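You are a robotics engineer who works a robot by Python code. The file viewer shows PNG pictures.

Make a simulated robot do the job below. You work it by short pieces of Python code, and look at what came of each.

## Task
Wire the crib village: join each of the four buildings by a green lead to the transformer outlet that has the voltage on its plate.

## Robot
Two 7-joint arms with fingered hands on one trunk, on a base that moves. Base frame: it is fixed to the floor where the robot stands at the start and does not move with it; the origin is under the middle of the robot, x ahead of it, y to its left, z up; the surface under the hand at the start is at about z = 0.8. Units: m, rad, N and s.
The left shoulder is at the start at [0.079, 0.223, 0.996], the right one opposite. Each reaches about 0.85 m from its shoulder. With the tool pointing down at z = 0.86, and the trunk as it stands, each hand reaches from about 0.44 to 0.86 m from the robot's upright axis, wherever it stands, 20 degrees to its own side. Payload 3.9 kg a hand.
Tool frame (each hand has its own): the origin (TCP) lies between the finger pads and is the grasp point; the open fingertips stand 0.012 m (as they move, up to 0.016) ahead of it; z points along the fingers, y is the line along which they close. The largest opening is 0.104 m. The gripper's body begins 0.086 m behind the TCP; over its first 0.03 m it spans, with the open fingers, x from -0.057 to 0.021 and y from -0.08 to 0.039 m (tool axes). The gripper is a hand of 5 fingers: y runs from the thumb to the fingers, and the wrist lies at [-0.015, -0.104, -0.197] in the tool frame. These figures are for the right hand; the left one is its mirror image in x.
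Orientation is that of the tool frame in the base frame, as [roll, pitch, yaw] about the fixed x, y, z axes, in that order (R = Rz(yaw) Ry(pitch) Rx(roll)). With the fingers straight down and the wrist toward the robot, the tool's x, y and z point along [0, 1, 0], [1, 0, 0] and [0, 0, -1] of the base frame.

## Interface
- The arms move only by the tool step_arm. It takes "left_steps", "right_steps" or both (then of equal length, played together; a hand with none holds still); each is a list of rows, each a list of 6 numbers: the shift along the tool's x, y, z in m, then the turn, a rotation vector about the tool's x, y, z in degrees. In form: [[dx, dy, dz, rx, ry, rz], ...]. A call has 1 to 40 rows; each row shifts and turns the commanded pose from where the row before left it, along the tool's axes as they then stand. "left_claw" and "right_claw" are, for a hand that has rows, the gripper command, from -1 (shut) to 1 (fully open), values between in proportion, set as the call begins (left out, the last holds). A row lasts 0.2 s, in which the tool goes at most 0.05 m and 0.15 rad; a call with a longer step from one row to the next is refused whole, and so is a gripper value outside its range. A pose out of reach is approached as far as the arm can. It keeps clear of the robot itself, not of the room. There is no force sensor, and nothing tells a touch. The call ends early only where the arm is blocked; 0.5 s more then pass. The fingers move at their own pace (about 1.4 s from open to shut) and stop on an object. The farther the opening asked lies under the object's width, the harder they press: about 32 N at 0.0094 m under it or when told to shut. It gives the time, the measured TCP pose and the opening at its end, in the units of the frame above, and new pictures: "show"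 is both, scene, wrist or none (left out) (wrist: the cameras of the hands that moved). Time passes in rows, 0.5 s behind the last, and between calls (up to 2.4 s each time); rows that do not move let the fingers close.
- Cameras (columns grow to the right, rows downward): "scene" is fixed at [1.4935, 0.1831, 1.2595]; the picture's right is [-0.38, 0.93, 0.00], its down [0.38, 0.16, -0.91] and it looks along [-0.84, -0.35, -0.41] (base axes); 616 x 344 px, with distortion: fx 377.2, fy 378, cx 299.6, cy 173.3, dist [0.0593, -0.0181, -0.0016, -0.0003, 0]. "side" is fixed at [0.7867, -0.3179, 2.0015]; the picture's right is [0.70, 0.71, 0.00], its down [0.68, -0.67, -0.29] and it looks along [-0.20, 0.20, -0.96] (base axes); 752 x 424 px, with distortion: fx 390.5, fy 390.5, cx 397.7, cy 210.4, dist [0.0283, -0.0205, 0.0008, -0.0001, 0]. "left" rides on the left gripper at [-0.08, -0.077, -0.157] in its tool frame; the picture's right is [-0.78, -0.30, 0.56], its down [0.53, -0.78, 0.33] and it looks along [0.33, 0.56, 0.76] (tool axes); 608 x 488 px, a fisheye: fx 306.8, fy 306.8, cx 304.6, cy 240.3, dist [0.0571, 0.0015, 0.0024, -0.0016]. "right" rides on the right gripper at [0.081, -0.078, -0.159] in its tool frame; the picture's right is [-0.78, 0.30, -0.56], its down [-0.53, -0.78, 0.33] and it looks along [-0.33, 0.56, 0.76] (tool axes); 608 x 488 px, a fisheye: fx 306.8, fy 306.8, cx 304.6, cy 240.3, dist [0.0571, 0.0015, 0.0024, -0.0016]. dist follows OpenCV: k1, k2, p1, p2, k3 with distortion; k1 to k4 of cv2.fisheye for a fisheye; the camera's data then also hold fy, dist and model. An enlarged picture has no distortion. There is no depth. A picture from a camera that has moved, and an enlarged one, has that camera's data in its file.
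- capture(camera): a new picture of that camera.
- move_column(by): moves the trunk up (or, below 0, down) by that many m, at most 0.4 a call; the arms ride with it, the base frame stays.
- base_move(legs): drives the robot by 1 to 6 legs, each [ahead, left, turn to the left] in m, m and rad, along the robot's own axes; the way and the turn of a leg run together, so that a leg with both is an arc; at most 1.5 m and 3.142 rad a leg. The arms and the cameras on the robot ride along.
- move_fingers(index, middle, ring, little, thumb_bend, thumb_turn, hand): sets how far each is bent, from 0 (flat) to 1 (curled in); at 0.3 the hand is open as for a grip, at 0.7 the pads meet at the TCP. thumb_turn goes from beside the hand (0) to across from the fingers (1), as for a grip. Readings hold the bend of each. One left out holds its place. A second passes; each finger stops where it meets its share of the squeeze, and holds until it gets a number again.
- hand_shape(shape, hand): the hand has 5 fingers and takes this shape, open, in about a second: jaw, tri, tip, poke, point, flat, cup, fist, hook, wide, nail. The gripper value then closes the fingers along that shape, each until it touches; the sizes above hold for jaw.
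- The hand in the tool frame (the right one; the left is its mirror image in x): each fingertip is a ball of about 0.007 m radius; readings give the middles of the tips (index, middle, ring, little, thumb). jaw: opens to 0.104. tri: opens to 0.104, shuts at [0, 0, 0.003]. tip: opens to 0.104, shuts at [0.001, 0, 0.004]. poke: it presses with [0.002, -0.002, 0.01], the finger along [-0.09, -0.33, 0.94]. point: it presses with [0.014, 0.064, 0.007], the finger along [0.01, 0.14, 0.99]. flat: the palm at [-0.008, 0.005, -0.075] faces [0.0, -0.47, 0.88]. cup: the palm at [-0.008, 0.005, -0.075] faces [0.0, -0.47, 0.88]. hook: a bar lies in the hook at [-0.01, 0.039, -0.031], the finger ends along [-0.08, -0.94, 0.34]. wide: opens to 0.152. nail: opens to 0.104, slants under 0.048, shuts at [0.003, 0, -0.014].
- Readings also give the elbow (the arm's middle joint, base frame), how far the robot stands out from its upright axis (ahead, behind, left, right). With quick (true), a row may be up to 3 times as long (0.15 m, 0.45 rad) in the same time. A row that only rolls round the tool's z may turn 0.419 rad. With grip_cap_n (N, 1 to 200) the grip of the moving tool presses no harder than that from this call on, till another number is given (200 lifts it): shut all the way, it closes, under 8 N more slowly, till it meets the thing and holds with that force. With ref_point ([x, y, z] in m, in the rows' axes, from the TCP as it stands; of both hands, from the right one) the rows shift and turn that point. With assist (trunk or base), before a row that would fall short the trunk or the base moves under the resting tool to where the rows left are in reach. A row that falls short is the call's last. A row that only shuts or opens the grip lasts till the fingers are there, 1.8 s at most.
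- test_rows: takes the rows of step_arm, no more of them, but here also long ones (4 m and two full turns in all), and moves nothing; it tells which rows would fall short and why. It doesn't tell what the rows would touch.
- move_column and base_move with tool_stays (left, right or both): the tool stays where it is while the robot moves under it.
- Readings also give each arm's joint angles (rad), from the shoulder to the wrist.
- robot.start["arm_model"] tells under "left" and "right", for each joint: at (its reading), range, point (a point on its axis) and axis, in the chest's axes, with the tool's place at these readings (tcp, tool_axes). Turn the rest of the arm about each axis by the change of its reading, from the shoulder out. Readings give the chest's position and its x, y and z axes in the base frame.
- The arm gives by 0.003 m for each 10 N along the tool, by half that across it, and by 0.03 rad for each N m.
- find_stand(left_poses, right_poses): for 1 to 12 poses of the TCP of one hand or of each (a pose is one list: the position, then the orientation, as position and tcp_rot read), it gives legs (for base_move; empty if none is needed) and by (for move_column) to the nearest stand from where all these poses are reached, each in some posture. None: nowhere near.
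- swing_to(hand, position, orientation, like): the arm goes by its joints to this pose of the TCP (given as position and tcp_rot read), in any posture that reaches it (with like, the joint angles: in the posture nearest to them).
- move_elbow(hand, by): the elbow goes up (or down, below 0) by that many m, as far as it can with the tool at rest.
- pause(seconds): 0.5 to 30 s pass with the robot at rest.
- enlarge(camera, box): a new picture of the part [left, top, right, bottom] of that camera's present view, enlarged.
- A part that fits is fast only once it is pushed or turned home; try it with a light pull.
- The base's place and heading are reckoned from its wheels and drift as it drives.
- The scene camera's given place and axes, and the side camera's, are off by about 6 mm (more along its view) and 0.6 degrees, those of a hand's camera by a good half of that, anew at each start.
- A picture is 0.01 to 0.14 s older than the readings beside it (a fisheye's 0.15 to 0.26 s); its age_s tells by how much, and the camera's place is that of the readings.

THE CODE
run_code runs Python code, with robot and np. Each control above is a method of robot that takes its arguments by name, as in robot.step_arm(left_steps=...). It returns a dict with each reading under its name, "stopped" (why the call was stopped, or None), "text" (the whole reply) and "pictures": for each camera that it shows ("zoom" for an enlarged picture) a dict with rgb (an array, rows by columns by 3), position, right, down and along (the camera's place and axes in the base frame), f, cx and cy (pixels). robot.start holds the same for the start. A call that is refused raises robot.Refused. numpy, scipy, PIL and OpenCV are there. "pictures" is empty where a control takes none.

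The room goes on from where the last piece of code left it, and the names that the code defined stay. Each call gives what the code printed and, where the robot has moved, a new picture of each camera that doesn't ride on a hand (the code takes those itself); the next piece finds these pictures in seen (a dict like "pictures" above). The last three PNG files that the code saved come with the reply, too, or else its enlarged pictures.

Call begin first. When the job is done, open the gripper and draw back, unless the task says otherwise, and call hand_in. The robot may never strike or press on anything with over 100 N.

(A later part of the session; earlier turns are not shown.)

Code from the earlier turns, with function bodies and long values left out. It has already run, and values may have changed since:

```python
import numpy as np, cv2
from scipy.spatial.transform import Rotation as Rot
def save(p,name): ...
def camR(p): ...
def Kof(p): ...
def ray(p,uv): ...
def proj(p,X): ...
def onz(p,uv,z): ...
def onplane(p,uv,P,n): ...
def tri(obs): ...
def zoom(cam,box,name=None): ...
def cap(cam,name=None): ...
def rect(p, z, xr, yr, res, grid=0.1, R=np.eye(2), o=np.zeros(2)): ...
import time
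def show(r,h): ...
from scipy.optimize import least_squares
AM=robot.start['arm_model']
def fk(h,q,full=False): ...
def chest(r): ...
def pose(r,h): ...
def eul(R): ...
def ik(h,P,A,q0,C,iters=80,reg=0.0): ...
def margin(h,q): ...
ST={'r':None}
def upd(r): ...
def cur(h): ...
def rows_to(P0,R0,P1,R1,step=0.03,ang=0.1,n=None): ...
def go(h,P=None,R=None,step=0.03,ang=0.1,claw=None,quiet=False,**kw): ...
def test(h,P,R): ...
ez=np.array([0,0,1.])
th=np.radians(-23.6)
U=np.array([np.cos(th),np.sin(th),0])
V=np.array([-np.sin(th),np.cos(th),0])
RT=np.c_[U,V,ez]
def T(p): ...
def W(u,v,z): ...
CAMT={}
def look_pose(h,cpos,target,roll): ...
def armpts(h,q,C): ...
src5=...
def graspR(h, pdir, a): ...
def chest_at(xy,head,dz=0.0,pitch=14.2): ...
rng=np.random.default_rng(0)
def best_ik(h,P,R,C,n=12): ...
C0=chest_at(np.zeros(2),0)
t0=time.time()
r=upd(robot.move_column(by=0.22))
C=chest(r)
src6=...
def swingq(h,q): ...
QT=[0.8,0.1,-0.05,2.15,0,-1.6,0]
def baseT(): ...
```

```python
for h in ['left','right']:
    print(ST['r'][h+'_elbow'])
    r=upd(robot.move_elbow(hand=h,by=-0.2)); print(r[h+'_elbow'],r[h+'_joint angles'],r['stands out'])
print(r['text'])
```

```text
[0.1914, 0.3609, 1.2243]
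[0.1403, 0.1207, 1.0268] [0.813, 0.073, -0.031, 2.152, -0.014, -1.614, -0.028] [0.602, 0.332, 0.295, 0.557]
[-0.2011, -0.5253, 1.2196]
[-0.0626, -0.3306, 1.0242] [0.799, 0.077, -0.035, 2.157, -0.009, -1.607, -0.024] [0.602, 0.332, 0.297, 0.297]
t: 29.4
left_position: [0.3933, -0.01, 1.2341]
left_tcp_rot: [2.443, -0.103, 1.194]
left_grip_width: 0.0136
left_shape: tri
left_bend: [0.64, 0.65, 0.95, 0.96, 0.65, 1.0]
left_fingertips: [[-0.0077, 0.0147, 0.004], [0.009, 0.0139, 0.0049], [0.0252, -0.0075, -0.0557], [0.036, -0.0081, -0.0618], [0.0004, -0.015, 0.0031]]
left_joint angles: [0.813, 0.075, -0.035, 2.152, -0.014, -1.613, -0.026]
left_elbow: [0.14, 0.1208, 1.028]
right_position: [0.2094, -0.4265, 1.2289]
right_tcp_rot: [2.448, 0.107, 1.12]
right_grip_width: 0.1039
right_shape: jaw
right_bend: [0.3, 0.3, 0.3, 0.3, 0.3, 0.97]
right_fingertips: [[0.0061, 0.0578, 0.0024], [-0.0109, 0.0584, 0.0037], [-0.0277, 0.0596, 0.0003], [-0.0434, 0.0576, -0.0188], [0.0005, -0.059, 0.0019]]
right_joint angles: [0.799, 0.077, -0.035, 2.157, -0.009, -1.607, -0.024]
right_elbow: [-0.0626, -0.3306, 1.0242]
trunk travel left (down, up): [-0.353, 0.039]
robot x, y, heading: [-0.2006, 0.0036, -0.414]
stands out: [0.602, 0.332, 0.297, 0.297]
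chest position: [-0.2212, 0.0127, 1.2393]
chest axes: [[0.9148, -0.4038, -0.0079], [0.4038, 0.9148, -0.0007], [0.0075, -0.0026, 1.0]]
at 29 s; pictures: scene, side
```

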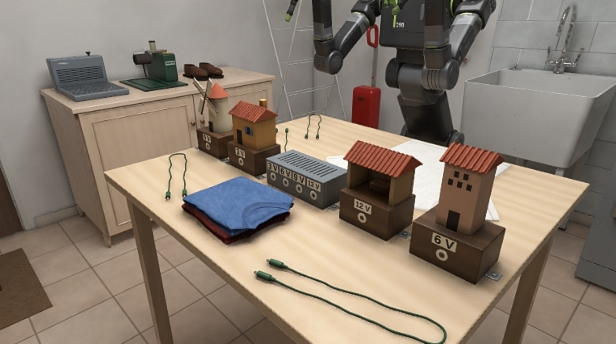

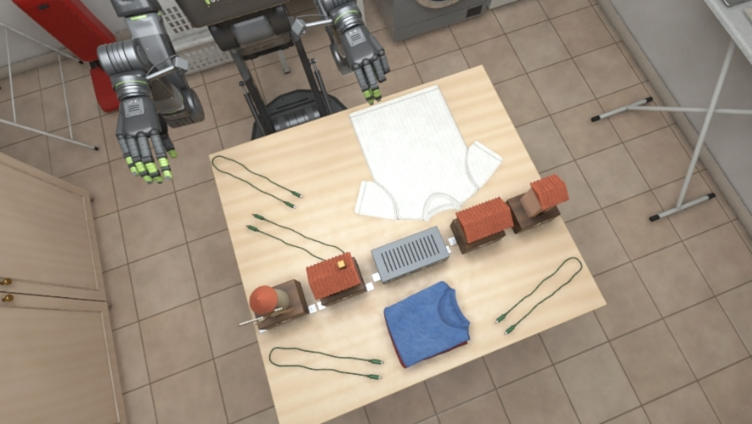

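```python
src7=r'''
def legs_for(way):
    b=baseT(); u,v,hd=b[0],b[1],np.radians(b[2]); legs=[]
    for w in way:
        if len(w)==1:
            d=(np.radians(w[0])-hd+np.pi)%(2*np.pi)-np.pi; legs.append([0,0,float(d)]); hd+=d
        else:
            du,dv=w[0]-u,w[1]-v; legs.append([float(du*np.cos(hd)+dv*np.sin(hd)),float(-du*np.sin(hd)+dv*np.cos(hd)),0]); u,v=w
    return legs
def drive(*way,**kw):
    r=upd(robot.base_move(legs=legs_for(way),**kw)); print('base',baseT(),r['stands out']); return r
'''
open('util.py','a').write(src7); exec(src7)
r=drive((-0.23,-0.2),(-0.23,-0.77),(0.3,-0.77))
cap('left','l.png');cap('right','r.png')
```

```text
base [ 0.3038 -0.7723 -0.6934] [0.6, 0.332, 0.297, 0.299]
at 37 s; pictures: scene, side, l.png, r.png
```

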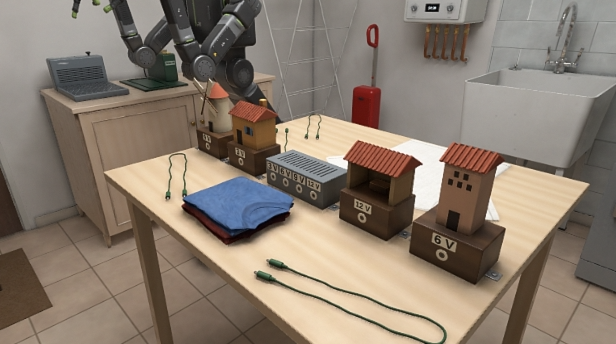

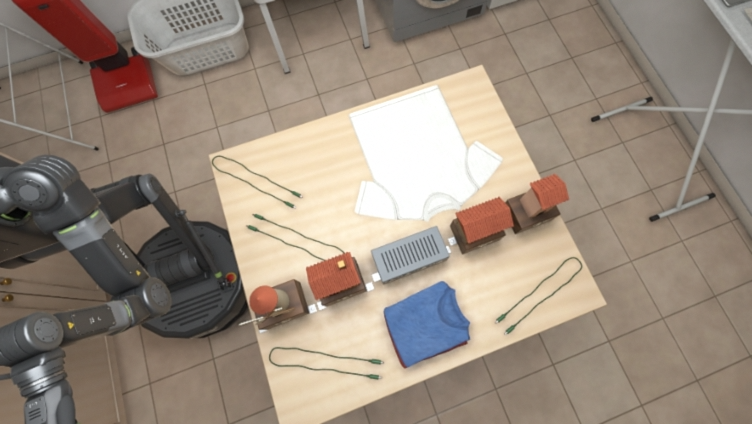

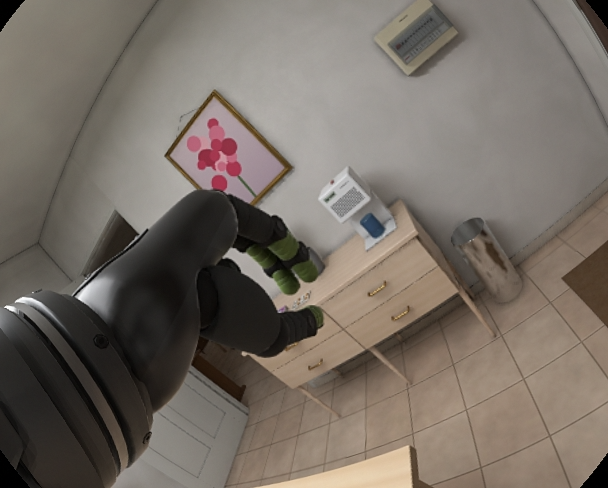

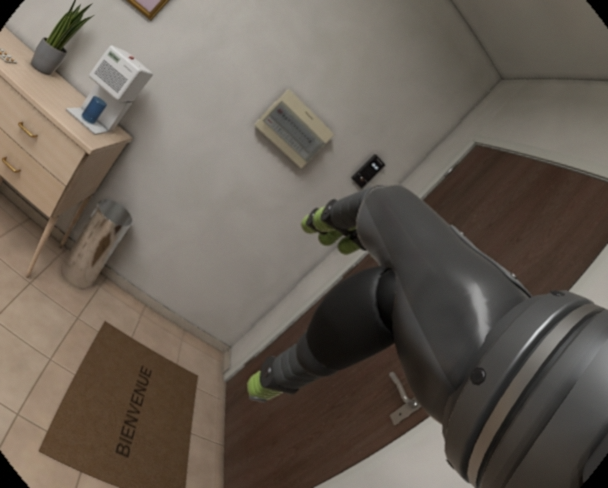

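```python
pl=cap('left'); pr=cap('right')
for nm,p,uv in [('leg R',pl,(495,337)),('leg M',pl,(409,385)),('leg L',pl,(339,416)),('leg R',pr,(28,277)),('mat',pr,(40,451)),('mat',pr,(105,321))]:
    print(nm,T(onz(p,uv,0)))
print('table corner',T(onz(pl,(412,447),0.805)))
X,e=tri([(pl,(418,236)),(pr,(88,152))]); print('dresser top corner',T(X),e)
save(rect(seen['side'],0.15,(-0.3,1.2),(-1.4,0.0),0.002,grid=0.1,R=RT[:2,:2]),'a.png')
```

```text
leg R [ 1.8893 -0.5113  0.    ]
leg M [1.8987 0.0439 0.    ]
leg L [1.9131 0.5805 0.    ]
leg R [ 1.8744 -0.5273  0.    ]
mat [ 1.165  -0.9793  0.    ]
mat [ 1.9361 -0.984   0.    ]
table corner [ 0.9977 -0.3702  0.805 ]
dresser top corner [ 1.8534 -0.5187  0.7606] [0.0016 0.0016]
at 37 s; pictures: a.png
```

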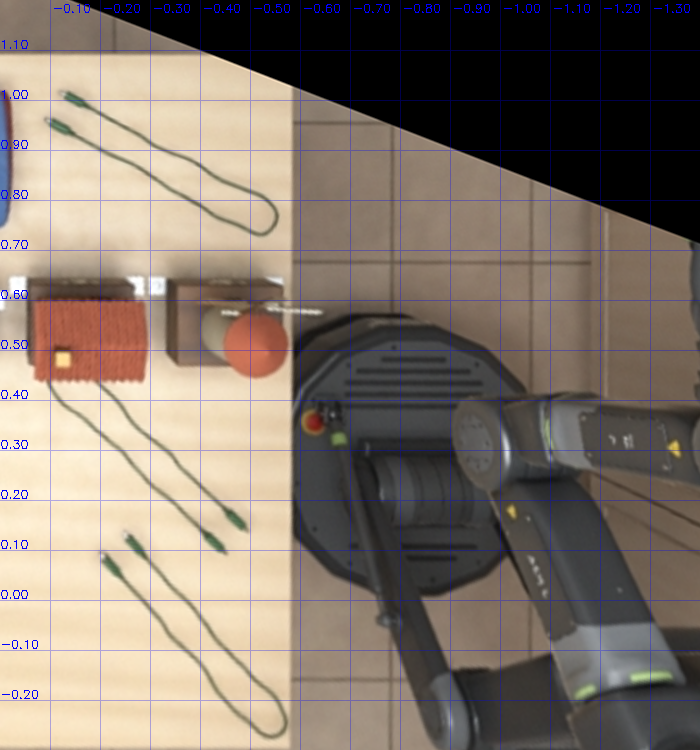

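```python
r=drive((0.85,-0.76),(1.08,-0.68),(90,))
if not r['stopped']: r=drive((1.4,-0.58),(1.4,0.3),(180,))
cap('left','l.png');cap('right','r.png')
```

```text
base [ 1.0807 -0.6747 90.1777] [0.602, 0.332, 0.297, 0.299]
base [  1.3801   0.2968 182.4812] [0.602, 0.332, 0.297, 0.299]
at 56 s; pictures: scene, side, l.png, r.png
```

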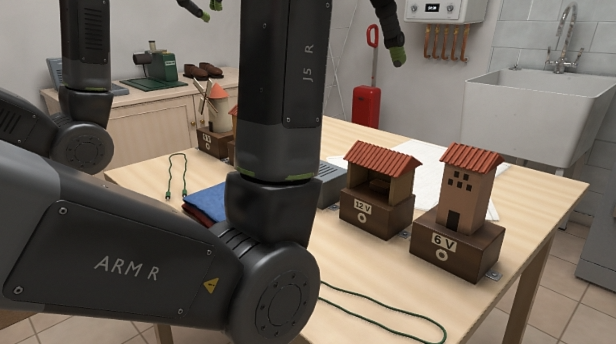

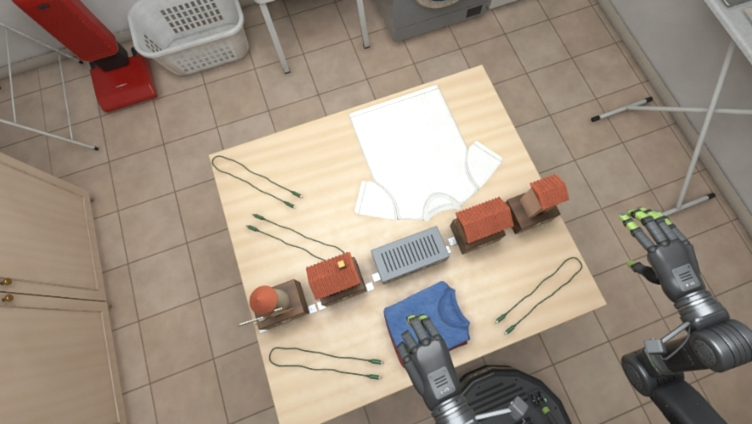

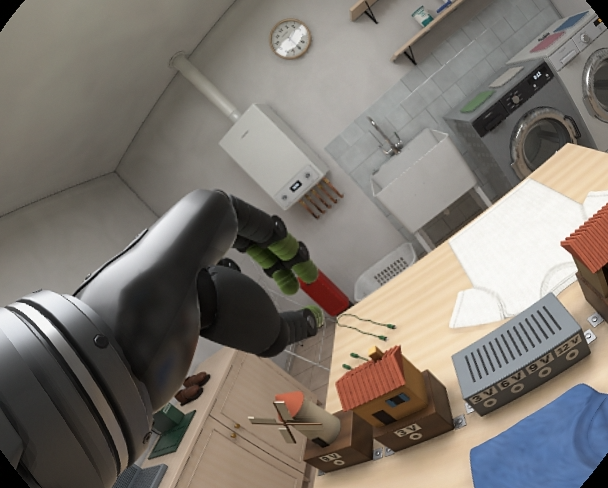

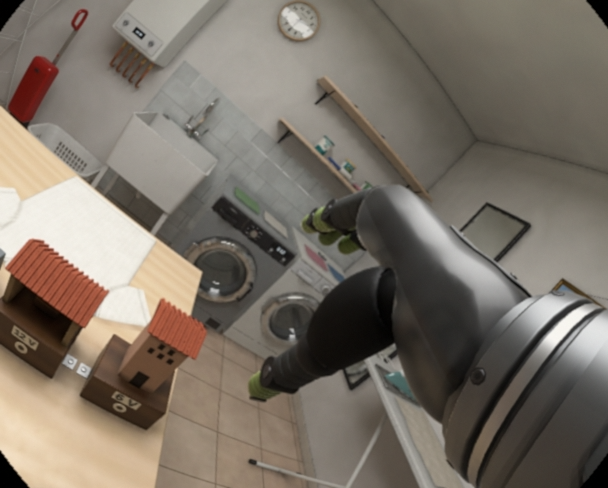

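```python
def relb(X):
    b=ST['r']['robot x, y, heading']; Rz=Rot.from_euler('z',b[2]).as_matrix()
    return (np.array(X)-[b[0],b[1],0])@Rz
C=chest(ST['r'])
QP1=[0.3,1.1,0,1.2,0,-0.6,0]; QP=[-0.2,0.3,0,1.1,0,-0.6,0]
for q in [QP1,QP]:
    print(relb(armpts('right',q,C)).round(2).tolist())
print(T(onz(cap('left'),(452,356),0.88)))
```

```text
[[0.01, -0.22, 1.24], [0.07, -0.51, 1.1], [0.35, -0.63, 1.13], [0.47, -0.8, 1.05]]
[[0.01, -0.22, 1.24], [-0.04, -0.31, 0.93], [0.19, -0.36, 0.73], [0.22, -0.41, 0.51]]
[0.6065 0.0001 0.88  ]
at 56 s; pictures: none, as the robot has not moved
```

```python
QP1=[0.0,0.9,0,1.1,0,-0.6,0]; QP=[-0.35,0.3,0,1.0,0,-0.6,0]
for q in [QP1,QP]:
    print(relb(armpts('right',q,C)).round(2).tolist())
    try: r=swingq('right',q); print(relb(r['right_elbow']),relb(r['right_position']))
    except robot.Refused as e: print('refused',e); break
```

```text
[[0.01, -0.22, 1.24], [0.03, -0.47, 1.04], [0.29, -0.6, 0.94], [0.36, -0.75, 0.8]]
right [-0.019, 0.899, 0.023, 1.126, 0.009, -0.611, -0.014] [0.572, 0.332, 0.296, 0.79]
[ 0.0238 -0.4787  1.0351] [ 0.358  -0.7525  0.794 ]
[[0.01, -0.22, 1.24], [-0.08, -0.31, 0.94], [0.09, -0.37, 0.69], [0.06, -0.42, 0.48]]
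right [-0.361, 0.311, -0.016, 1.025, 0.005, -0.611, 0.023] [0.571, 0.333, 0.296, 0.471]
[-0.0829 -0.3211  0.9401] [ 0.0614 -0.4187  0.4784]
at 61 s; pictures: scene, side
```

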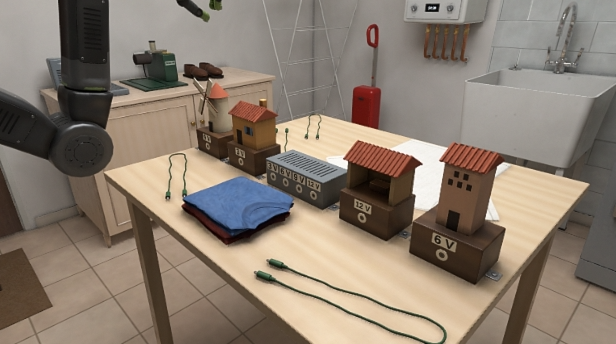

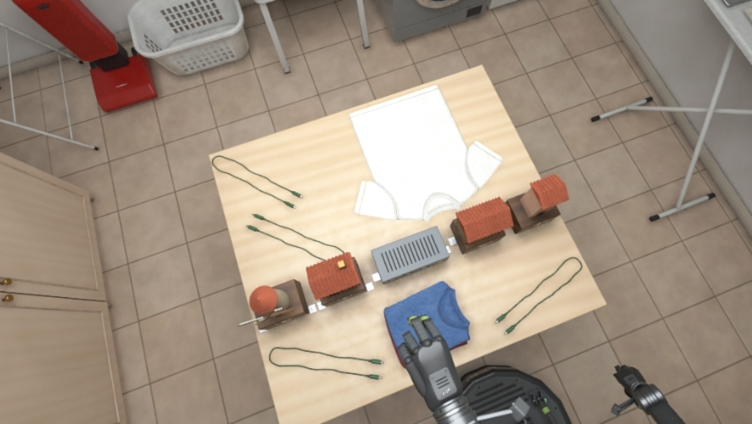

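```python
src8=r'''
def chest_T(u,v,hd,dz):
    return chest_dz(W(u,v,0),np.radians(hd)+th,dz)
def chest_dz(xy,head,dz):
    f=dz/0.225; Rz=Rot.from_euler('z',head).as_matrix()
    return np.r_[xy[:2],0]+Rz@np.array([0.0447-0.067*f,0,1.005+dz*1.035]),Rz@Rot.from_euler('y',np.radians(14.2-13.8*f)).as_matrix()
def feas(h,P,R,C,n=8,zmin=0.9):
    qs=[q for q in best_ik(h,P,R,C,n) if armpts(h,q,C)[1,2]>zmin and q[0]>0.3 and q[2]<0.2]
    qs.sort(key=lambda q:-margin(h,q).min())
    return qs[0] if qs else None
'''
open('util.py','a').write(src8); exec(src8)
for dz in [0,0.1]:
 for ub,vb in [(1.36,0.3),(1.36,0.45),(1.36,0.6),(1.28,0.45),(1.28,0.6)]:
    C=chest_T(ub,vb,180,dz); s=f'dz {dz} base {ub},{vb}: '
    for nm,P,pd in [('pick',W(0.93,0.33,0.815),W(0.3,-0.95,0)),('stable',W(0.735,0.35,0.84),-U),('12V',W(0.735,0.2,0.84),-U)]:
        q=feas('left',P,graspR('left',pd,40),C)
        s+=f' | {nm} '+('none' if q is None else f'{margin("left",q).min():.2f} j{margin("left",q).argmin()+1} {q.round(1)}')
    print(s)
```

```text
dz 0 base 1.36,0.3:  | pick 0.07 j2 [ 2.2 -0.3 -2.   1.5  1.6 -1.9  1.7] | stable 0.79 j2 [ 1.7  0.4 -1.5  1.6  1.1 -0.8 -0.4] | 12V 0.74 j4 [ 1.5  0.7 -1.1  1.8  1.3 -0.9 -0.8]
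dz 0 base 1.36,0.45:  | pick 0.13 j6 [ 2.3  0.1 -2.   2.   1.5 -1.9  1.8] | stable 0.74 j4 [ 1.6  0.8 -1.3  1.8  1.4 -0.8 -0.8] | 12V 0.82 j4 [ 1.3  1.  -0.8  1.7  1.6 -1.  -1.3]
dz 0 base 1.36,0.6:  | pick 0.07 j6 [ 2.2  0.6 -2.1  2.3  1.2 -1.9  1.6] | stable 0.82 j4 [ 1.5  1.1 -1.1  1.7  1.7 -0.9 -1.3] | 12V 0.85 j6 [ 1.3  1.1 -0.8  1.4  1.9 -1.2 -1.8]
dz 0 base 1.28,0.45:  | pick 0.01 j6 [ 2.2  0.1 -1.9  2.2  1.6 -2.   2.1] | stable 0.41 j4 [ 1.7  0.9 -1.5  2.1  1.2 -0.8 -0.5] | 12V 0.50 j4 [ 1.   1.1 -0.6  2.   1.6 -1.  -1.2]
dz 0 base 1.28,0.6:  | pick none | stable 0.50 j4 [ 1.5  1.3 -1.1  2.   1.7 -0.8 -1.2] | 12V 0.81 j4 [ 1.8  1.5 -1.5  1.7 -0.9  0.9  1.3]
dz 0.1 base 1.36,0.3:  | pick 0.06 j6 [ 1.7 -0.3 -2.   1.3  1.3 -1.9  1.7] | stable 0.74 j2 [ 1.6  0.3 -1.7  1.4  1.  -0.5 -0.4] | 12V 0.92 j4 [ 1.2  0.7 -1.1  1.6  1.2 -0.8 -1. ]
dz 0.1 base 1.36,0.45:  | pick 0.08 j6 [ 1.8  0.1 -2.1  1.8  1.2 -1.9  1.8] | stable 0.92 j4 [ 1.1  0.6 -1.   1.6  1.2 -0.8 -1.1] | 12V 1.00 j4 [ 1.1  0.9 -0.9  1.5  1.6 -0.8 -1.5]
dz 0.1 base 1.36,0.6:  | pick 0.19 j6 [ 1.9  0.6 -2.2  2.1  0.9 -1.8  1.7] | stable 1.00 j4 [ 0.9  0.8 -0.6  1.5  1.5 -1.  -1.5] | 12V 0.86 j5 [ 1.1  1.  -0.9  1.2  2.  -1.  -2. ]
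dz 0.1 base 1.28,0.45:  | pick 0.16 j6 [ 1.9 -0.  -2.2  2.   1.4 -1.8  2.1] | stable 0.58 j4 [ 1.1  0.8 -1.1  1.9  1.  -0.8 -0.8] | 12V 0.66 j4 [ 0.8  1.  -0.7  1.8  1.5 -0.8 -1.3]
dz 0.1 base 1.28,0.6:  | pick 0.02 j6 [ 1.8  0.6 -2.2  2.3  0.9 -2.   1.9] | stable 0.66 j4 [ 0.7  1.  -0.6  1.8  1.5 -0.9 -1.3] | 12V 0.96 j5 [ 0.6  1.2 -0.4  1.5  1.9 -1.  -1.9]
at 61 s; pictures: none, as the robot has not moved
```

```python
r=upd(robot.hand_shape(shape='tip',hand='left'))
r=drive((1.36,0.42),(180,))
C=chest(ST['r'])
P=W(0.88,0.22,1.12); R=graspR('left',-U,40)
q=feas('left',P,R,C); print(q)
r=swingq('left',q)
r=upd(robot.move_column(by=-0.14)); print(r['text'])
cap('left','l.png')
```

```text
base [  1.3599   0.4137 180.1894] [0.598, 0.333, 0.295, 0.472]
[ 1.0924  1.0724 -0.8261  2.0308  1.5016 -1.035  -0.9503]
left [1.072, 1.059, -0.796, 2.033, 1.491, -1.051, -0.949] [0.501, 0.334, 0.58, 0.471]
t: 70.1
left_position: [0.8964, -0.1523, 0.9811]
left_tcp_rot: [-3.141, -0.702, 2.727]
left_grip_width: 0.0951
left_shape: tip
left_bend: [0.33, 0.93, 0.95, 0.96, 0.33, 0.97]
left_fingertips: [[0.0003, 0.0539, 0.0051], [0.0087, -0.0037, -0.0468], [0.0252, -0.0075, -0.0557], [0.036, -0.0081, -0.0618], [0.0005, -0.059, 0.0008]]
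left_joint angles: [1.009, 1.04, -0.557, 2.147, 1.452, -1.168, -0.899]
left_elbow: [1.0399, -0.5423, 0.9949]
right_position: [1.5258, 0.2496, 0.3372]
right_tcp_rot: [-2.522, 0.281, -1.881]
right_grip_width: 0.1039
right_shape: jaw
right_bend: [0.3, 0.3, 0.3, 0.3, 0.3, 0.97]
right_fingertips: [[0.0061, 0.0578, 0.0024], [-0.0109, 0.0584, 0.0037], [-0.0277, 0.0596, 0.0003], [-0.0434, 0.0576, -0.0188], [0.0005, -0.059, 0.0019]]
right_joint angles: [-0.34, 0.311, 0.005, 1.089, 0.0, -0.599, 0.031]
right_elbow: [1.6148, 0.1007, 0.8031]
trunk travel left (down, up): [-0.212, 0.179]
robot x, y, heading: [1.4118, -0.1654, 2.733]
stands out: [0.5, 0.411, 0.58, 0.471]
chest position: [1.4123, -0.163, 1.0954]
chest axes: [[-0.9095, 0.3996, -0.1142], [-0.4022, -0.9155, -0.0002], [-0.1047, 0.0458, 0.9935]]
at 70 s; pictures: scene, side, l.png
```

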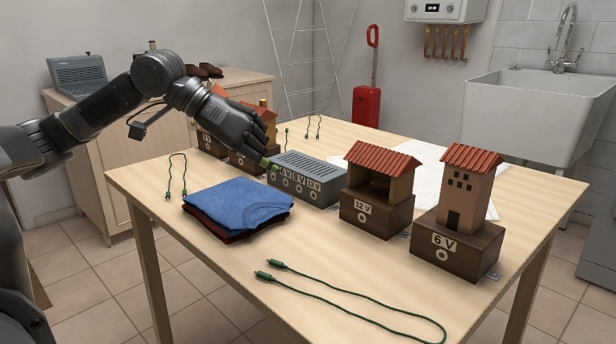

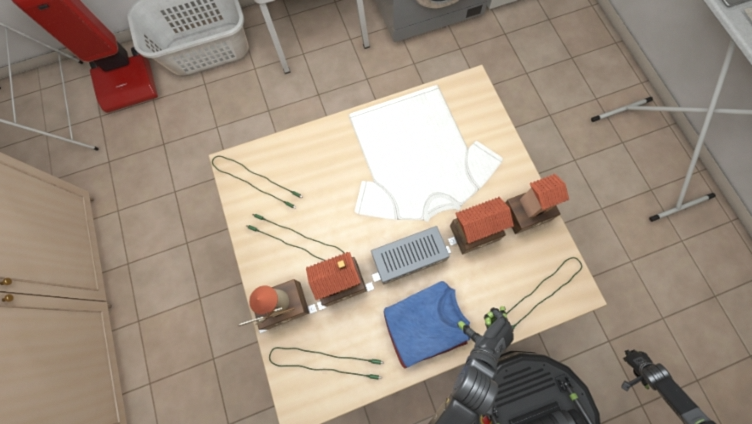

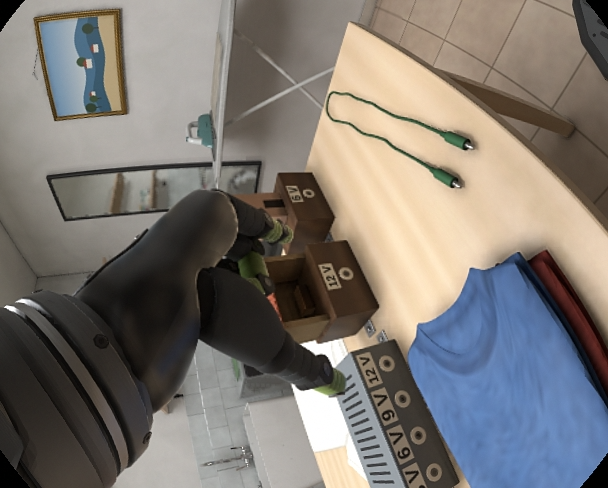

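```python
views=[]
def view(P,R,**kw):
    r=go('left',P,R,quiet=True,**kw)
    p=cap('left'); views.append((p,cur('left')))
    e=np.linalg.norm(cur('left')[0]-P)
    print(len(views)-1,T(cur('left')[0]),'err %.1f'%(e*1000),r['left_joint angles'],'chest',r['chest position'])
    return e
def RR(yaw,a,roll):
    pd=Rot.from_euler('z',np.radians(yaw)).apply(-U)
    return Rot.from_rotvec(pd*np.radians(roll)).as_matrix()@graspR('left',pd,a)
for (u,v,z,yaw,a,roll) in [(0.88,0.22,0.98,0,40,0),(0.85,0.18,0.92,0,35,0),(0.86,0.10,0.93,20,40,10),(0.86,0.25,0.93,35,35,-10),(0.85,0.33,0.92,10,50,0),(0.86,0.30,0.95,-15,25,15),(0.84,0.20,0.92,-20,40,-10),(0.88,0.38,0.94,25,30,20)]:
    e=view(W(u,v,z),RR(yaw,a,roll),claw=-0.7)
    if e>0.01: print(ST['r']['text']); break
def sheet(ims,nc=4,s=0.5):
    ims=[cv2.resize(i,None,fx=s,fy=s,interpolation=cv2.INTER_AREA) for i in ims]
    while len(ims)%nc: ims.append(ims[0]*0)
    return np.vstack([np.hstack(ims[i:i+nc]) for i in range(0,len(ims),nc)])
save(sheet([v[0]['rgb'] for v in views],4,0.6),'a.png')
```

```text
0 [0.8767 0.2206 0.9789] err 3.5 [1.009, 1.031, -0.564, 2.138, 1.445, -1.168, -0.902] chest [1.4119, -0.1629, 1.0953]
1 [0.8507 0.179  0.9181] err 2.2 [0.899, 1.052, -0.574, 1.955, 1.532, -1.119, -1.115] chest [1.4118, -0.1631, 1.0953]
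2 [0.8621 0.1009 0.9317] err 2.9 [0.881, 1.218, -0.567, 2.108, 1.208, -1.15, -0.757] chest [1.4121, -0.1633, 1.0953]
3 [0.8578 0.2506 0.9297] err 2.3 [0.885, 0.81, -0.663, 2.278, 0.651, -1.311, -0.061] chest [1.4121, -0.1625, 1.0953]
4 [0.8505 0.3305 0.9198] err 0.7 [0.983, 0.705, -0.874, 2.218, 0.644, -1.162, -0.471] chest [1.4134, -0.1623, 1.0959]
5 [0.8611 0.2999 0.951 ] err 1.5 [1.337, 0.653, -0.888, 1.847, 1.445, -1.541, -0.963] chest [1.4131, -0.162, 1.0959]
6 [0.8419 0.1996 0.9182] err 2.6 [0.853, 0.955, -0.504, 1.719, 1.916, -1.196, -1.66] chest [1.4131, -0.1628, 1.0959]
7 [0.8792 0.3806 0.9404] err 1.1 [1.408, 0.311, -1.086, 1.908, 0.906, -1.801, -0.073] chest [1.4123, -0.1611, 1.0962]
at 85 s; pictures: scene, side, a.png
```

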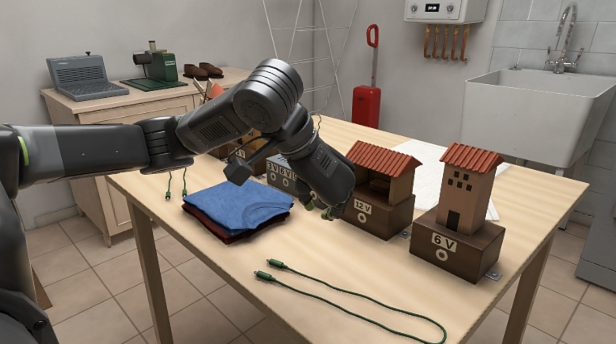

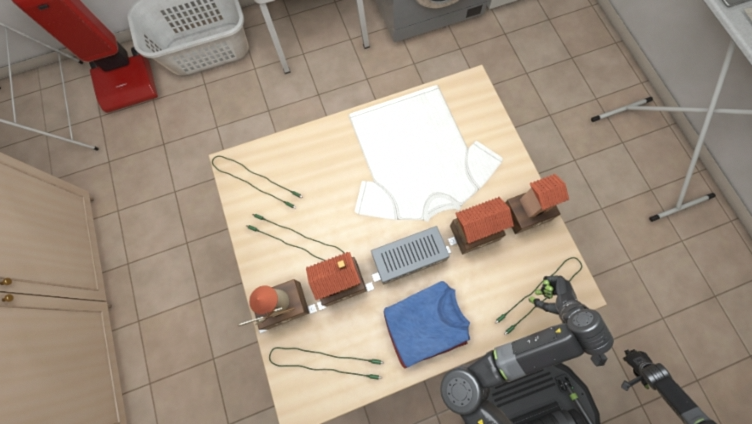

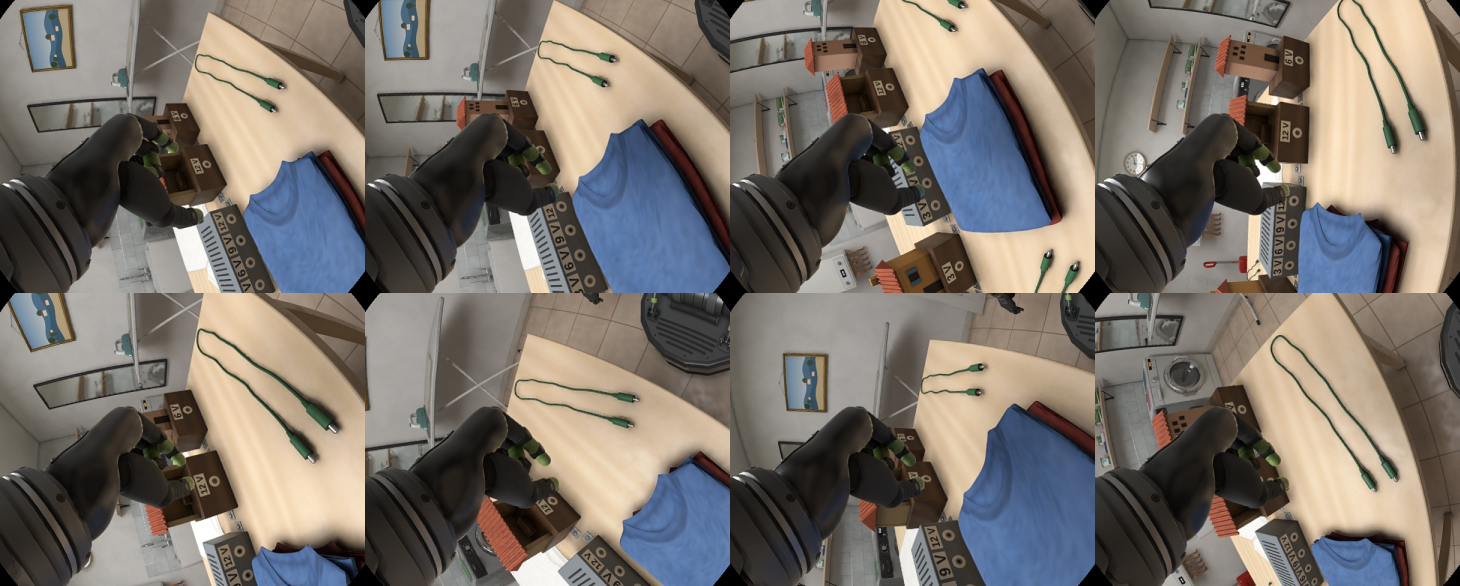

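```python
src9=r'''
def patch(p,O,ax,ay,wx,wy,res):
    # image x along ax, image y along ay, centred on O
    nx=int(round(wx/res))|1; ny=int(round(wy/res))|1
    X,Y=np.meshgrid((np.arange(nx)-nx//2)*res,(np.arange(ny)-ny//2)*res)
    pts=O+X.reshape(-1,1)*ax+Y.reshape(-1,1)*ay
    uv=proj(p,pts).reshape(ny,nx,2).astype(np.float32)
    return cv2.remap(p['rgb'],uv[...,0],uv[...,1],cv2.INTER_CUBIC)
def sheet(ims,nc=4,s=0.5):
    ims=[cv2.resize(i,None,fx=s,fy=s,interpolation=cv2.INTER_AREA) if s!=1 else i for i in ims]
    while len(ims)%nc: ims.append(ims[0]*0)
    return np.vstack([np.hstack(ims[i:i+nc]) for i in range(0,len(ims),nc)])
'''
open('util.py','a').write(src9); exec(src9)
save(sheet([patch(v[0],W(0.715,0.2,0.85),V,-ez,0.8,0.12,0.0007) for v in views],1,1),'a.png')
```

```text
at 85 s; pictures: a.png
```

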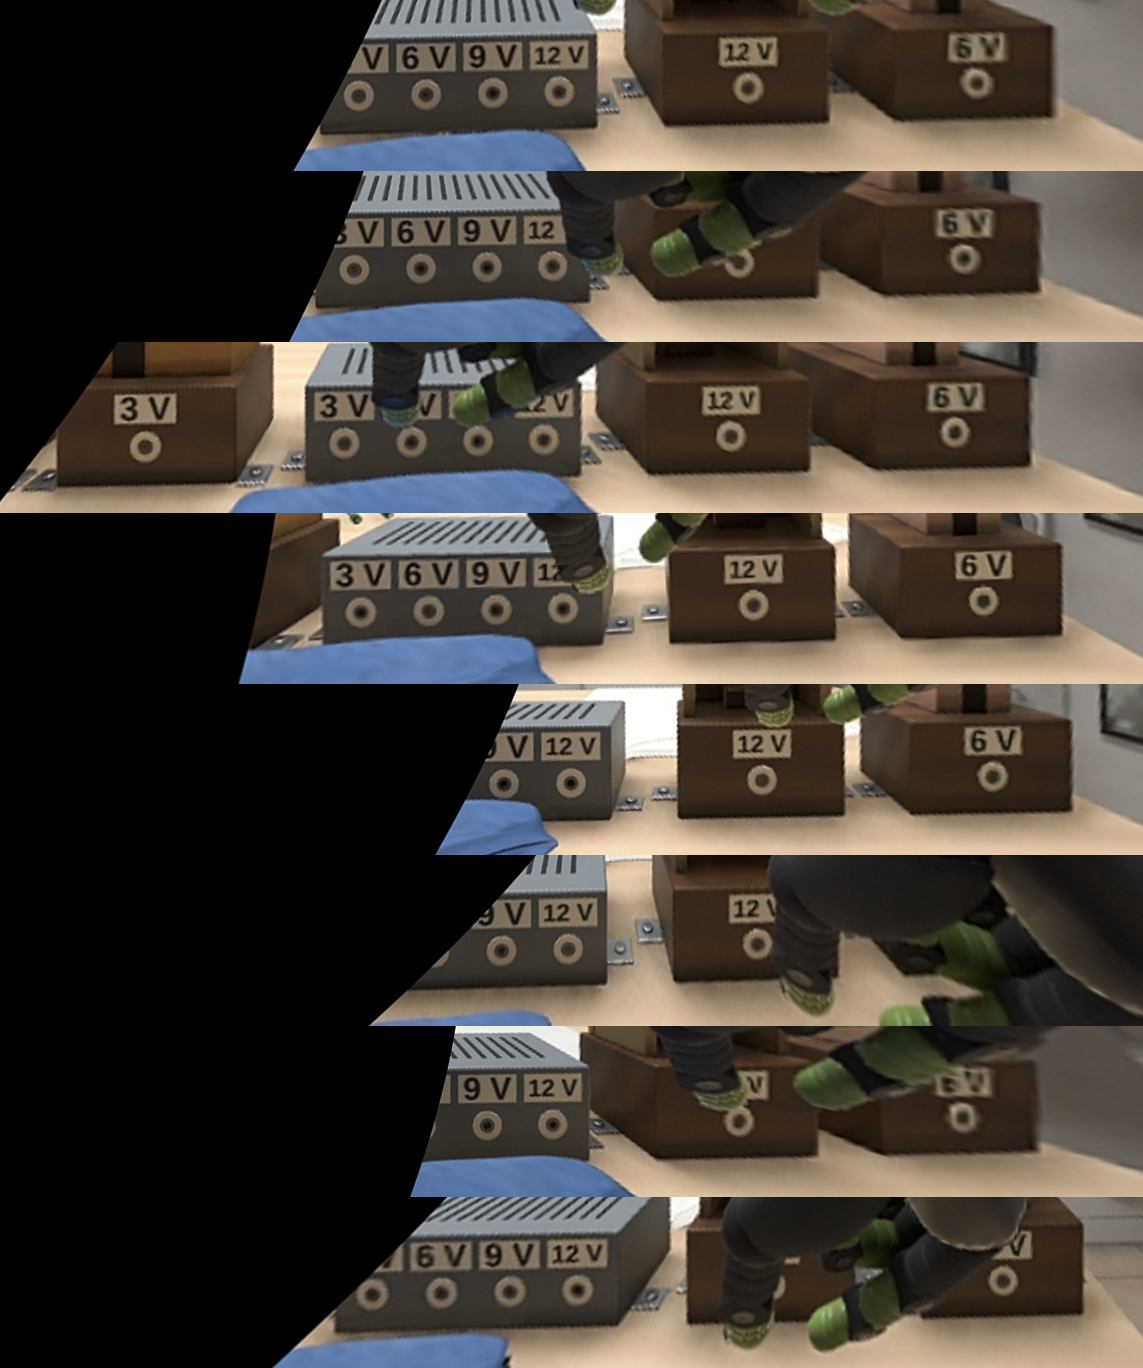

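```python
src10=r'''
from scipy import ndimage as ndi
def ring(p,S,ax=None,search=0.016,R0=0.0104,dbg=False,occl=False):
    ax=V if ax is None else ax
    res=0.00025
    g=cv2.cvtColor(patch(p,S,ax,-ez,2*(search+0.015),2*(search+0.015),res),cv2.COLOR_RGB2GRAY).astype(np.float32)
    n=int(0.0135/res); yy,xx=np.mgrid[-n:n+1,-n:n+1]*res; rr=np.hypot(xx,yy)
    t=cv2.GaussianBlur(((rr<R0)&(rr>0.0052)).astype(np.float32),(0,0),2)
    m=cv2.matchTemplate(g,t,cv2.TM_CCOEFF_NORMED); _,sc,_,loc=cv2.minMaxLoc(m)
    c=np.array(loc,float)+n
    gs=cv2.GaussianBlur(g,(0,0),1.0)
    an=np.linspace(0,2*np.pi,90,endpoint=False); rs=np.arange(R0-0.0025,R0+0.0025,res/4)/res
    par=np.r_[c,R0/res,0,0]
    for it in range(2):
        c=par[:2].copy()
        prof=ndi.map_coordinates(gs,[c[1]+np.outer(np.sin(an),rs),c[0]+np.outer(np.cos(an),rs)],order=1)
        d=-ndi.gaussian_filter1d(prof,4,axis=1,order=1); k=d.argmax(1); st=d.max(1)
        ok=(st>0.4*np.percentile(st,70))&(k>0)&(k<len(rs)-1)
        if ok.sum()<15: return None
        pts=np.c_[c[0]+np.cos(an)*rs[k],c[1]+np.sin(an)*rs[k]][ok]
        def f(x):
            dd=pts-x[:2]; a=np.arctan2(dd[:,1],dd[:,0]); return np.r_[np.hypot(*dd.T)-(x[2]+x[3]*np.cos(2*a)+x[4]*np.sin(2*a)),(20 if occl else 0.3)*x[3:]]
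        s=least_squares(f,par,loss='cauchy',f_scale=0.6); par=s.x
    inl=(np.abs(s.fun[:-2])<1.0).sum()/90
    X=S+((par[0]-g.shape[1]//2)*ax-(par[1]-g.shape[0]//2)*ez)*res
    o=dict(X=X,uv=proj(p,X),score=sc,inl=inl,r=par[2]*res,ell=par[3:]*res)
    if dbg:
        im=cv2.cvtColor(g.astype(np.uint8),cv2.COLOR_GRAY2RGB)
        for q in pts: cv2.circle(im,tuple(np.round(q).astype(int)),1,(255,0,0),-1)
        cv2.drawMarker(im,tuple(np.round(par[:2]).astype(int)),(0,255,0),cv2.MARKER_CROSS,10); o['im']=im
    return o
'''
open('util.py','a').write(src10); exec(src10)
names=['house','T3','T6','T9','T12','stable','tower']
g={n:W(0.715,0.2+(x-571)*0.0007,0.842) for n,x in zip(names,[160,356,424,492,559,745,975])}
obs=[]
for i,(p,_) in enumerate(views):
    s=''
    for n in names:
        uv=proj(p,g[n])
        if not(10<uv[0]<598 and 10<uv[1]<478): continue
        o=ring(p,g[n],search=0.02)
        if o and o['score']>0.75 and o['inl']>0.8:
            obs.append((i,n,o['uv'])); s+=f" {n}({o['score']:.2f},{o['inl']:.2f},r{o['r']*1000:.2f})"
    print(i,s)
SK={}
for n in names:
    ob=[(views[i][0],uv) for i,m,uv in obs if m==n]
    if len(ob)>1: X,e=tri(ob); SK[n]=X; print(n,T(X),e*1000)
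for p,(P_,R_) in views: print(R_.T@(p['position']-P_),np.degrees(Rot.from_matrix(CAMT['left'][1].T@R_.T@camR(p)).as_rotvec()))
```

```text
0  T3(0.95,0.93,r10.46) T6(0.97,0.90,r10.40) T9(0.96,0.89,r10.42)
1  T3(0.99,0.98,r10.29) T6(0.97,0.93,r10.28) T9(0.95,0.84,r10.30) T12(0.96,0.87,r10.17)
2  house(0.97,0.84,r10.72) T9(0.94,0.82,r10.32)
3  T3(0.96,0.93,r10.41)
4  T9(0.78,0.96,r10.27) T12(0.96,0.96,r10.26) stable(0.97,0.87,r10.23)
5  T9(0.96,0.93,r10.38) T12(0.97,0.90,r10.37)
6  T9(0.96,0.98,r10.25) T12(0.96,0.86,r10.17)
7 
T3 [0.706  0.0472 0.8363] [1.4382 0.9482 0.5075]
T6 [0.6838 0.0939 0.8244] [0.0974 0.0974]
T9 [0.6961 0.1439 0.8311] [1.9669 1.1542 7.1171 1.8798 4.4453 2.9411]
T12 [0.6981 0.1947 0.8327] [2.9496 1.5713 2.9666 0.5992]
[-0.0803 -0.0764 -0.1559] [-0.0544  0.1437  0.2765]
[-0.0804 -0.0766 -0.1577] [-0.1386 -0.0181  0.2612]
[-0.0822 -0.0776 -0.1561] [-0.0528 -0.0019  0.2425]
[-0.0816 -0.0785 -0.1576] [-0.0843  0.017   0.1864]
[-0.0811 -0.0776 -0.1573] [-0.1338  0.1035  0.1265]
[-0.0816 -0.0762 -0.155 ] [-0.1387  0.1147  0.307 ]
[-0.0806 -0.077  -0.1566] [-0.2664  0.15   -0.0036]
[-0.0803 -0.0767 -0.1574] [-0.2811 -0.0387  0.1712]
at 85 s; pictures: none, as the robot has not moved
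```

```python
for (u,v,z,yaw,a,roll) in [(0.88,0.40,0.98,10,40,0),(0.90,0.25,1.0,40,50,10),(0.88,0.12,0.98,45,40,0),(0.87,0.02,0.95,30,45,-10),(0.87,0.05,0.96,0,45,-20),(0.88,0.15,0.95,15,55,0),(0.85,0.22,0.93,10,30,-15),(0.88,0.22,0.98,0,40,0)]:
    e=view(W(u,v,z),RR(yaw,a,roll))
    if e>0.01: print(ST['r']['text']); break
save(sheet([v[0]['rgb'] for v in views[8:]],4,0.6),'a.png')
```

```text
8 [0.8798 0.3999 0.9789] err 1.1 [1.292, 0.487, -0.958, 2.157, 0.843, -1.436, -0.236] chest [1.4123, -0.1616, 1.0962]
9 [0.8984 0.2484 0.9998] err 2.3 [1.438, 0.691, -1.049, 2.347, 0.724, -1.861, 0.04] chest [1.4122, -0.1606, 1.0972]
10 [0.8795 0.1203 0.9803] err 0.6 [1.171, 1.21, -0.798, 2.304, 0.899, -1.337, -0.028] chest [1.4136, -0.1621, 1.0982]
11 [0.8714 0.0202 0.9502] err 1.4 [0.948, 1.693, -0.934, 2.094, 1.417, -0.356, -0.698] chest [1.4139, -0.1626, 1.0983]
12 [0.8706 0.0494 0.9613] err 1.6 [1.136, 1.571, -1.108, 1.747, 2.745, -0.775, -2.14] chest [1.4123, -0.1632, 1.097]
13 [0.8791 0.1522 0.9498] err 2.4 [1.098, 1.435, -1.016, 2.334, 0.888, -0.641, -0.464] chest [1.4127, -0.1628, 1.097]
14 [0.85   0.2197 0.929 ] err 1.0 [1.171, 1.18, -1.012, 2.004, 1.623, -0.702, -0.82] chest [1.4123, -0.1623, 1.0983]
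15 [0.8783 0.2199 0.9815] err 2.3 [1.326, 1.187, -0.977, 2.143, 1.539, -0.951, -0.88] chest [1.4125, -0.1621, 1.0983]
at 99 s; pictures: scene, side, a.png
```

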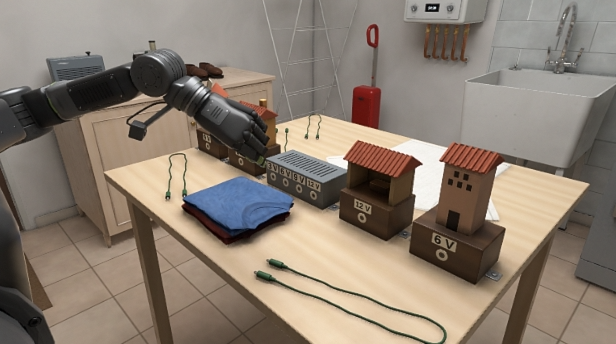

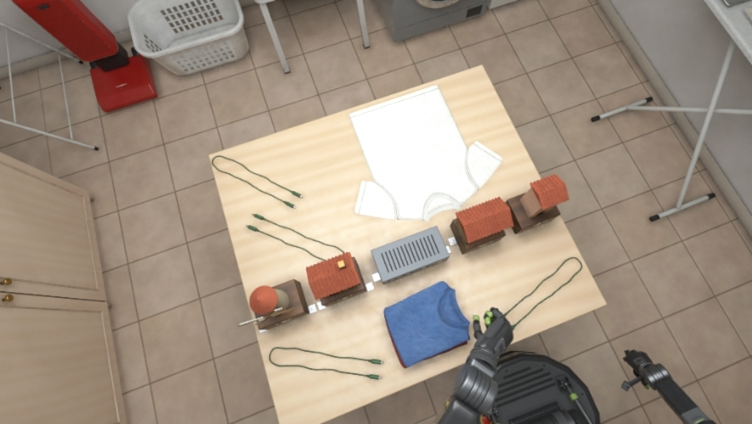

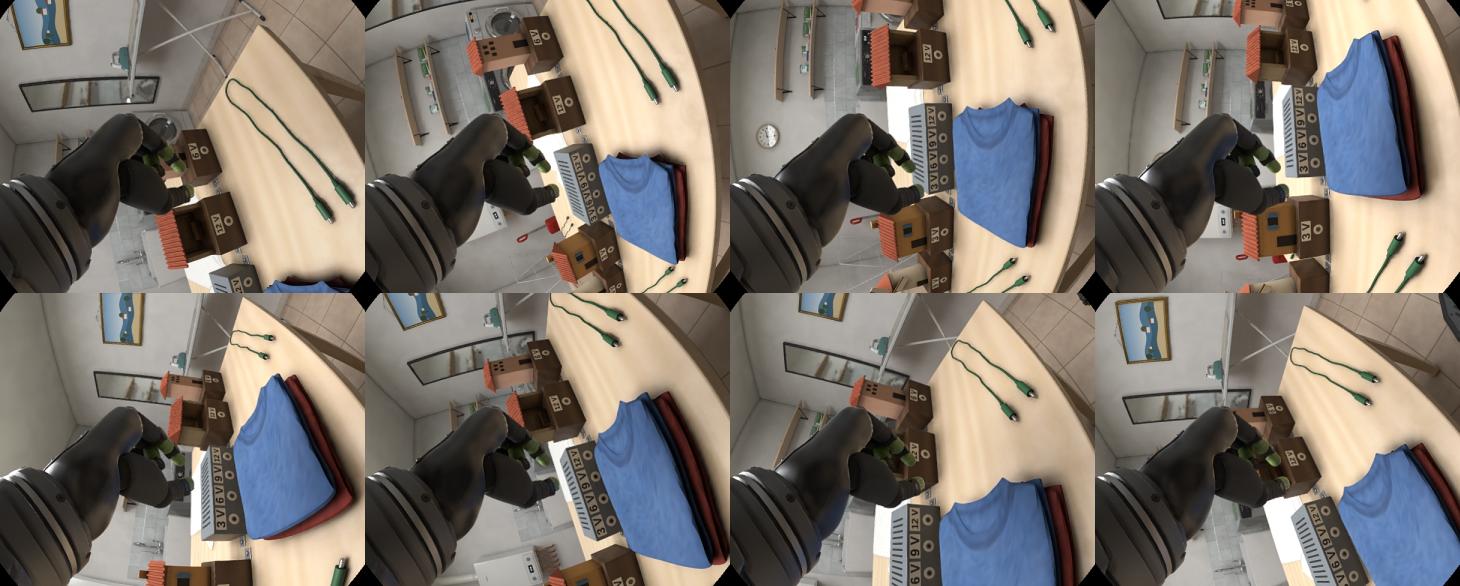

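```python
from scipy.sparse import lil_matrix
t0=time.time()
g={n:W(0.70,v,0.834) for n,v in zip(names,[-0.09,0.047,0.096,0.145,0.195,0.33,0.50])}
hm=np.full((488,608),255,np.uint8)
cv2.fillPoly(hm,[np.array([(0,280),(70,280),(150,205),(205,180),(260,205),(320,265),(335,330),(280,365),(200,360),(160,430),(135,488),(0,488)])],0)
obs=[]
for i,(p,_) in enumerate(views):
    s=''
    for n in names:
        uv=proj(p,g[n])
        if not(12<uv[0]<596 and 12<uv[1]<476): continue
        o=ring(p,g[n],search=0.018)
        if o and o['score']>0.85 and o['inl']>0.6:
            obs.append((i,n,o['uv'])); s+=f" {n}({o['score']:.2f},{o['inl']:.2f})"
    print(i,s)
sift=cv2.SIFT_create(nfeatures=1500,contrastThreshold=0.03)
F=[]
for p,_ in views:
    im=cv2.resize(cv2.cvtColor(p['rgb'],cv2.COLOR_RGB2GRAY),None,fx=2,fy=2,interpolation=cv2.INTER_CUBIC)
    k,d=sift.detectAndCompute(im,cv2.resize(hm,None,fx=2,fy=2))
    uv=(np.array([x.pt for x in k])-0.25+0.5)/2-0.5; sz=np.array([x.size for x in k])/2
    ok=(sz<10)&(np.hypot(uv[:,0]-304,uv[:,1]-240)<335)
    F.append((uv[ok],d[ok],ray(p,uv[ok])))
par={}
def fnd(a):
    while par.setdefault(a,a)!=a: a=par[a]
    return a
bf=cv2.BFMatcher()
for i in range(len(views)):
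    for j in range(i):
        b=views[i][0]['position']-views[j][0]['position']
        if np.linalg.norm(b)<0.02: continue
        for m,n in bf.knnMatch(F[i][1],F[j][1],k=2):
            if m.distance<0.7*n.distance:
                a,c=F[i][2][m.queryIdx],F[j][2][m.trainIdx]; nn=np.cross(b,a); nn/=np.linalg.norm(nn)
                if abs(nn@c)<0.025: par[fnd((i,m.queryIdx))]=fnd((j,m.trainIdx))
tr={}
for a in list(par): tr.setdefault(fnd(a),[]).append(a)
pts=[];O=[]
for n in names:
    ob=[(i,uv) for i,m,uv in obs if m==n]
    pts.append(tri([(views[i][0],uv) for i,uv in ob])[0]); O+=[(i,len(pts)-1,uv[0],uv[1],3.0) for i,uv in ob]
for t in tr.values():
    if len(t)<4 or len(set(a[0] for a in t))<len(t): continue
    ob=[(views[i][0],F[i][0][k]) for i,k in t]; X,e=tri(ob)
    er=max(np.linalg.norm(proj(p,X)-uv) for p,uv in ob)
    if er<7 and np.linalg.norm(X-W(0.9,0.2,1))<4: pts.append(X); O+=[(i,len(pts)-1,*F[i][0][k],1.5) for i,k in t]
O=np.array(O); pts=np.array(pts); print(len(pts),len(O),time.time()-t0)
```

```text
0  T3(0.92,0.93) T6(0.94,0.87) T9(0.93,0.87) T12(0.94,0.72)
1  T3(0.96,0.97) T6(0.95,0.89) T9(0.93,0.79) T12(0.95,0.86)
2  house(0.92,0.81) T3(0.93,0.68) T6(0.91,0.64) T9(0.92,0.80) tower(0.95,0.73)
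3  T3(0.93,0.92) T6(0.94,0.72) T9(0.93,0.83) T12(0.92,0.70) stable(0.97,0.70)
4  T12(0.95,0.93) stable(0.96,0.81)
5  T9(0.91,0.94) T12(0.93,0.89)
6  T9(0.92,0.94) T12(0.93,0.83)
7  T6(0.91,0.79) T9(0.92,0.73) T12(0.93,0.77)
8  T12(0.94,0.84) stable(0.96,0.69) tower(0.96,0.67)
9  house(0.90,0.66) T3(0.91,0.74) T6(0.90,0.68) T12(0.93,0.68) stable(0.95,0.66) tower(0.97,0.78)
10  house(0.92,0.73) T3(0.93,0.61) T6(0.94,0.68) T9(0.92,0.72) T12(0.94,0.67) stable(0.97,0.72)
11  house(0.94,0.77) T6(0.94,0.69) T9(0.93,0.78) T12(0.93,0.61) stable(0.95,0.76)
12  T3(0.92,0.87) T6(0.92,0.73) T9(0.91,0.62) T12(0.90,0.73)
13  house(0.87,0.77) T3(0.93,0.90) T6(0.89,0.82) T12(0.95,0.66) stable(0.97,0.69) tower(0.96,0.66)
14  T6(0.94,0.94) T9(0.94,0.91) T12(0.95,0.86) stable(0.96,0.73)
15  T3(0.94,0.92) T6(0.92,0.89) T9(0.94,0.76) T12(0.93,0.76) stable(0.95,0.66)
253 1382 35.342655658721924
at 99 s; pictures: none, as the robot has not moved
```

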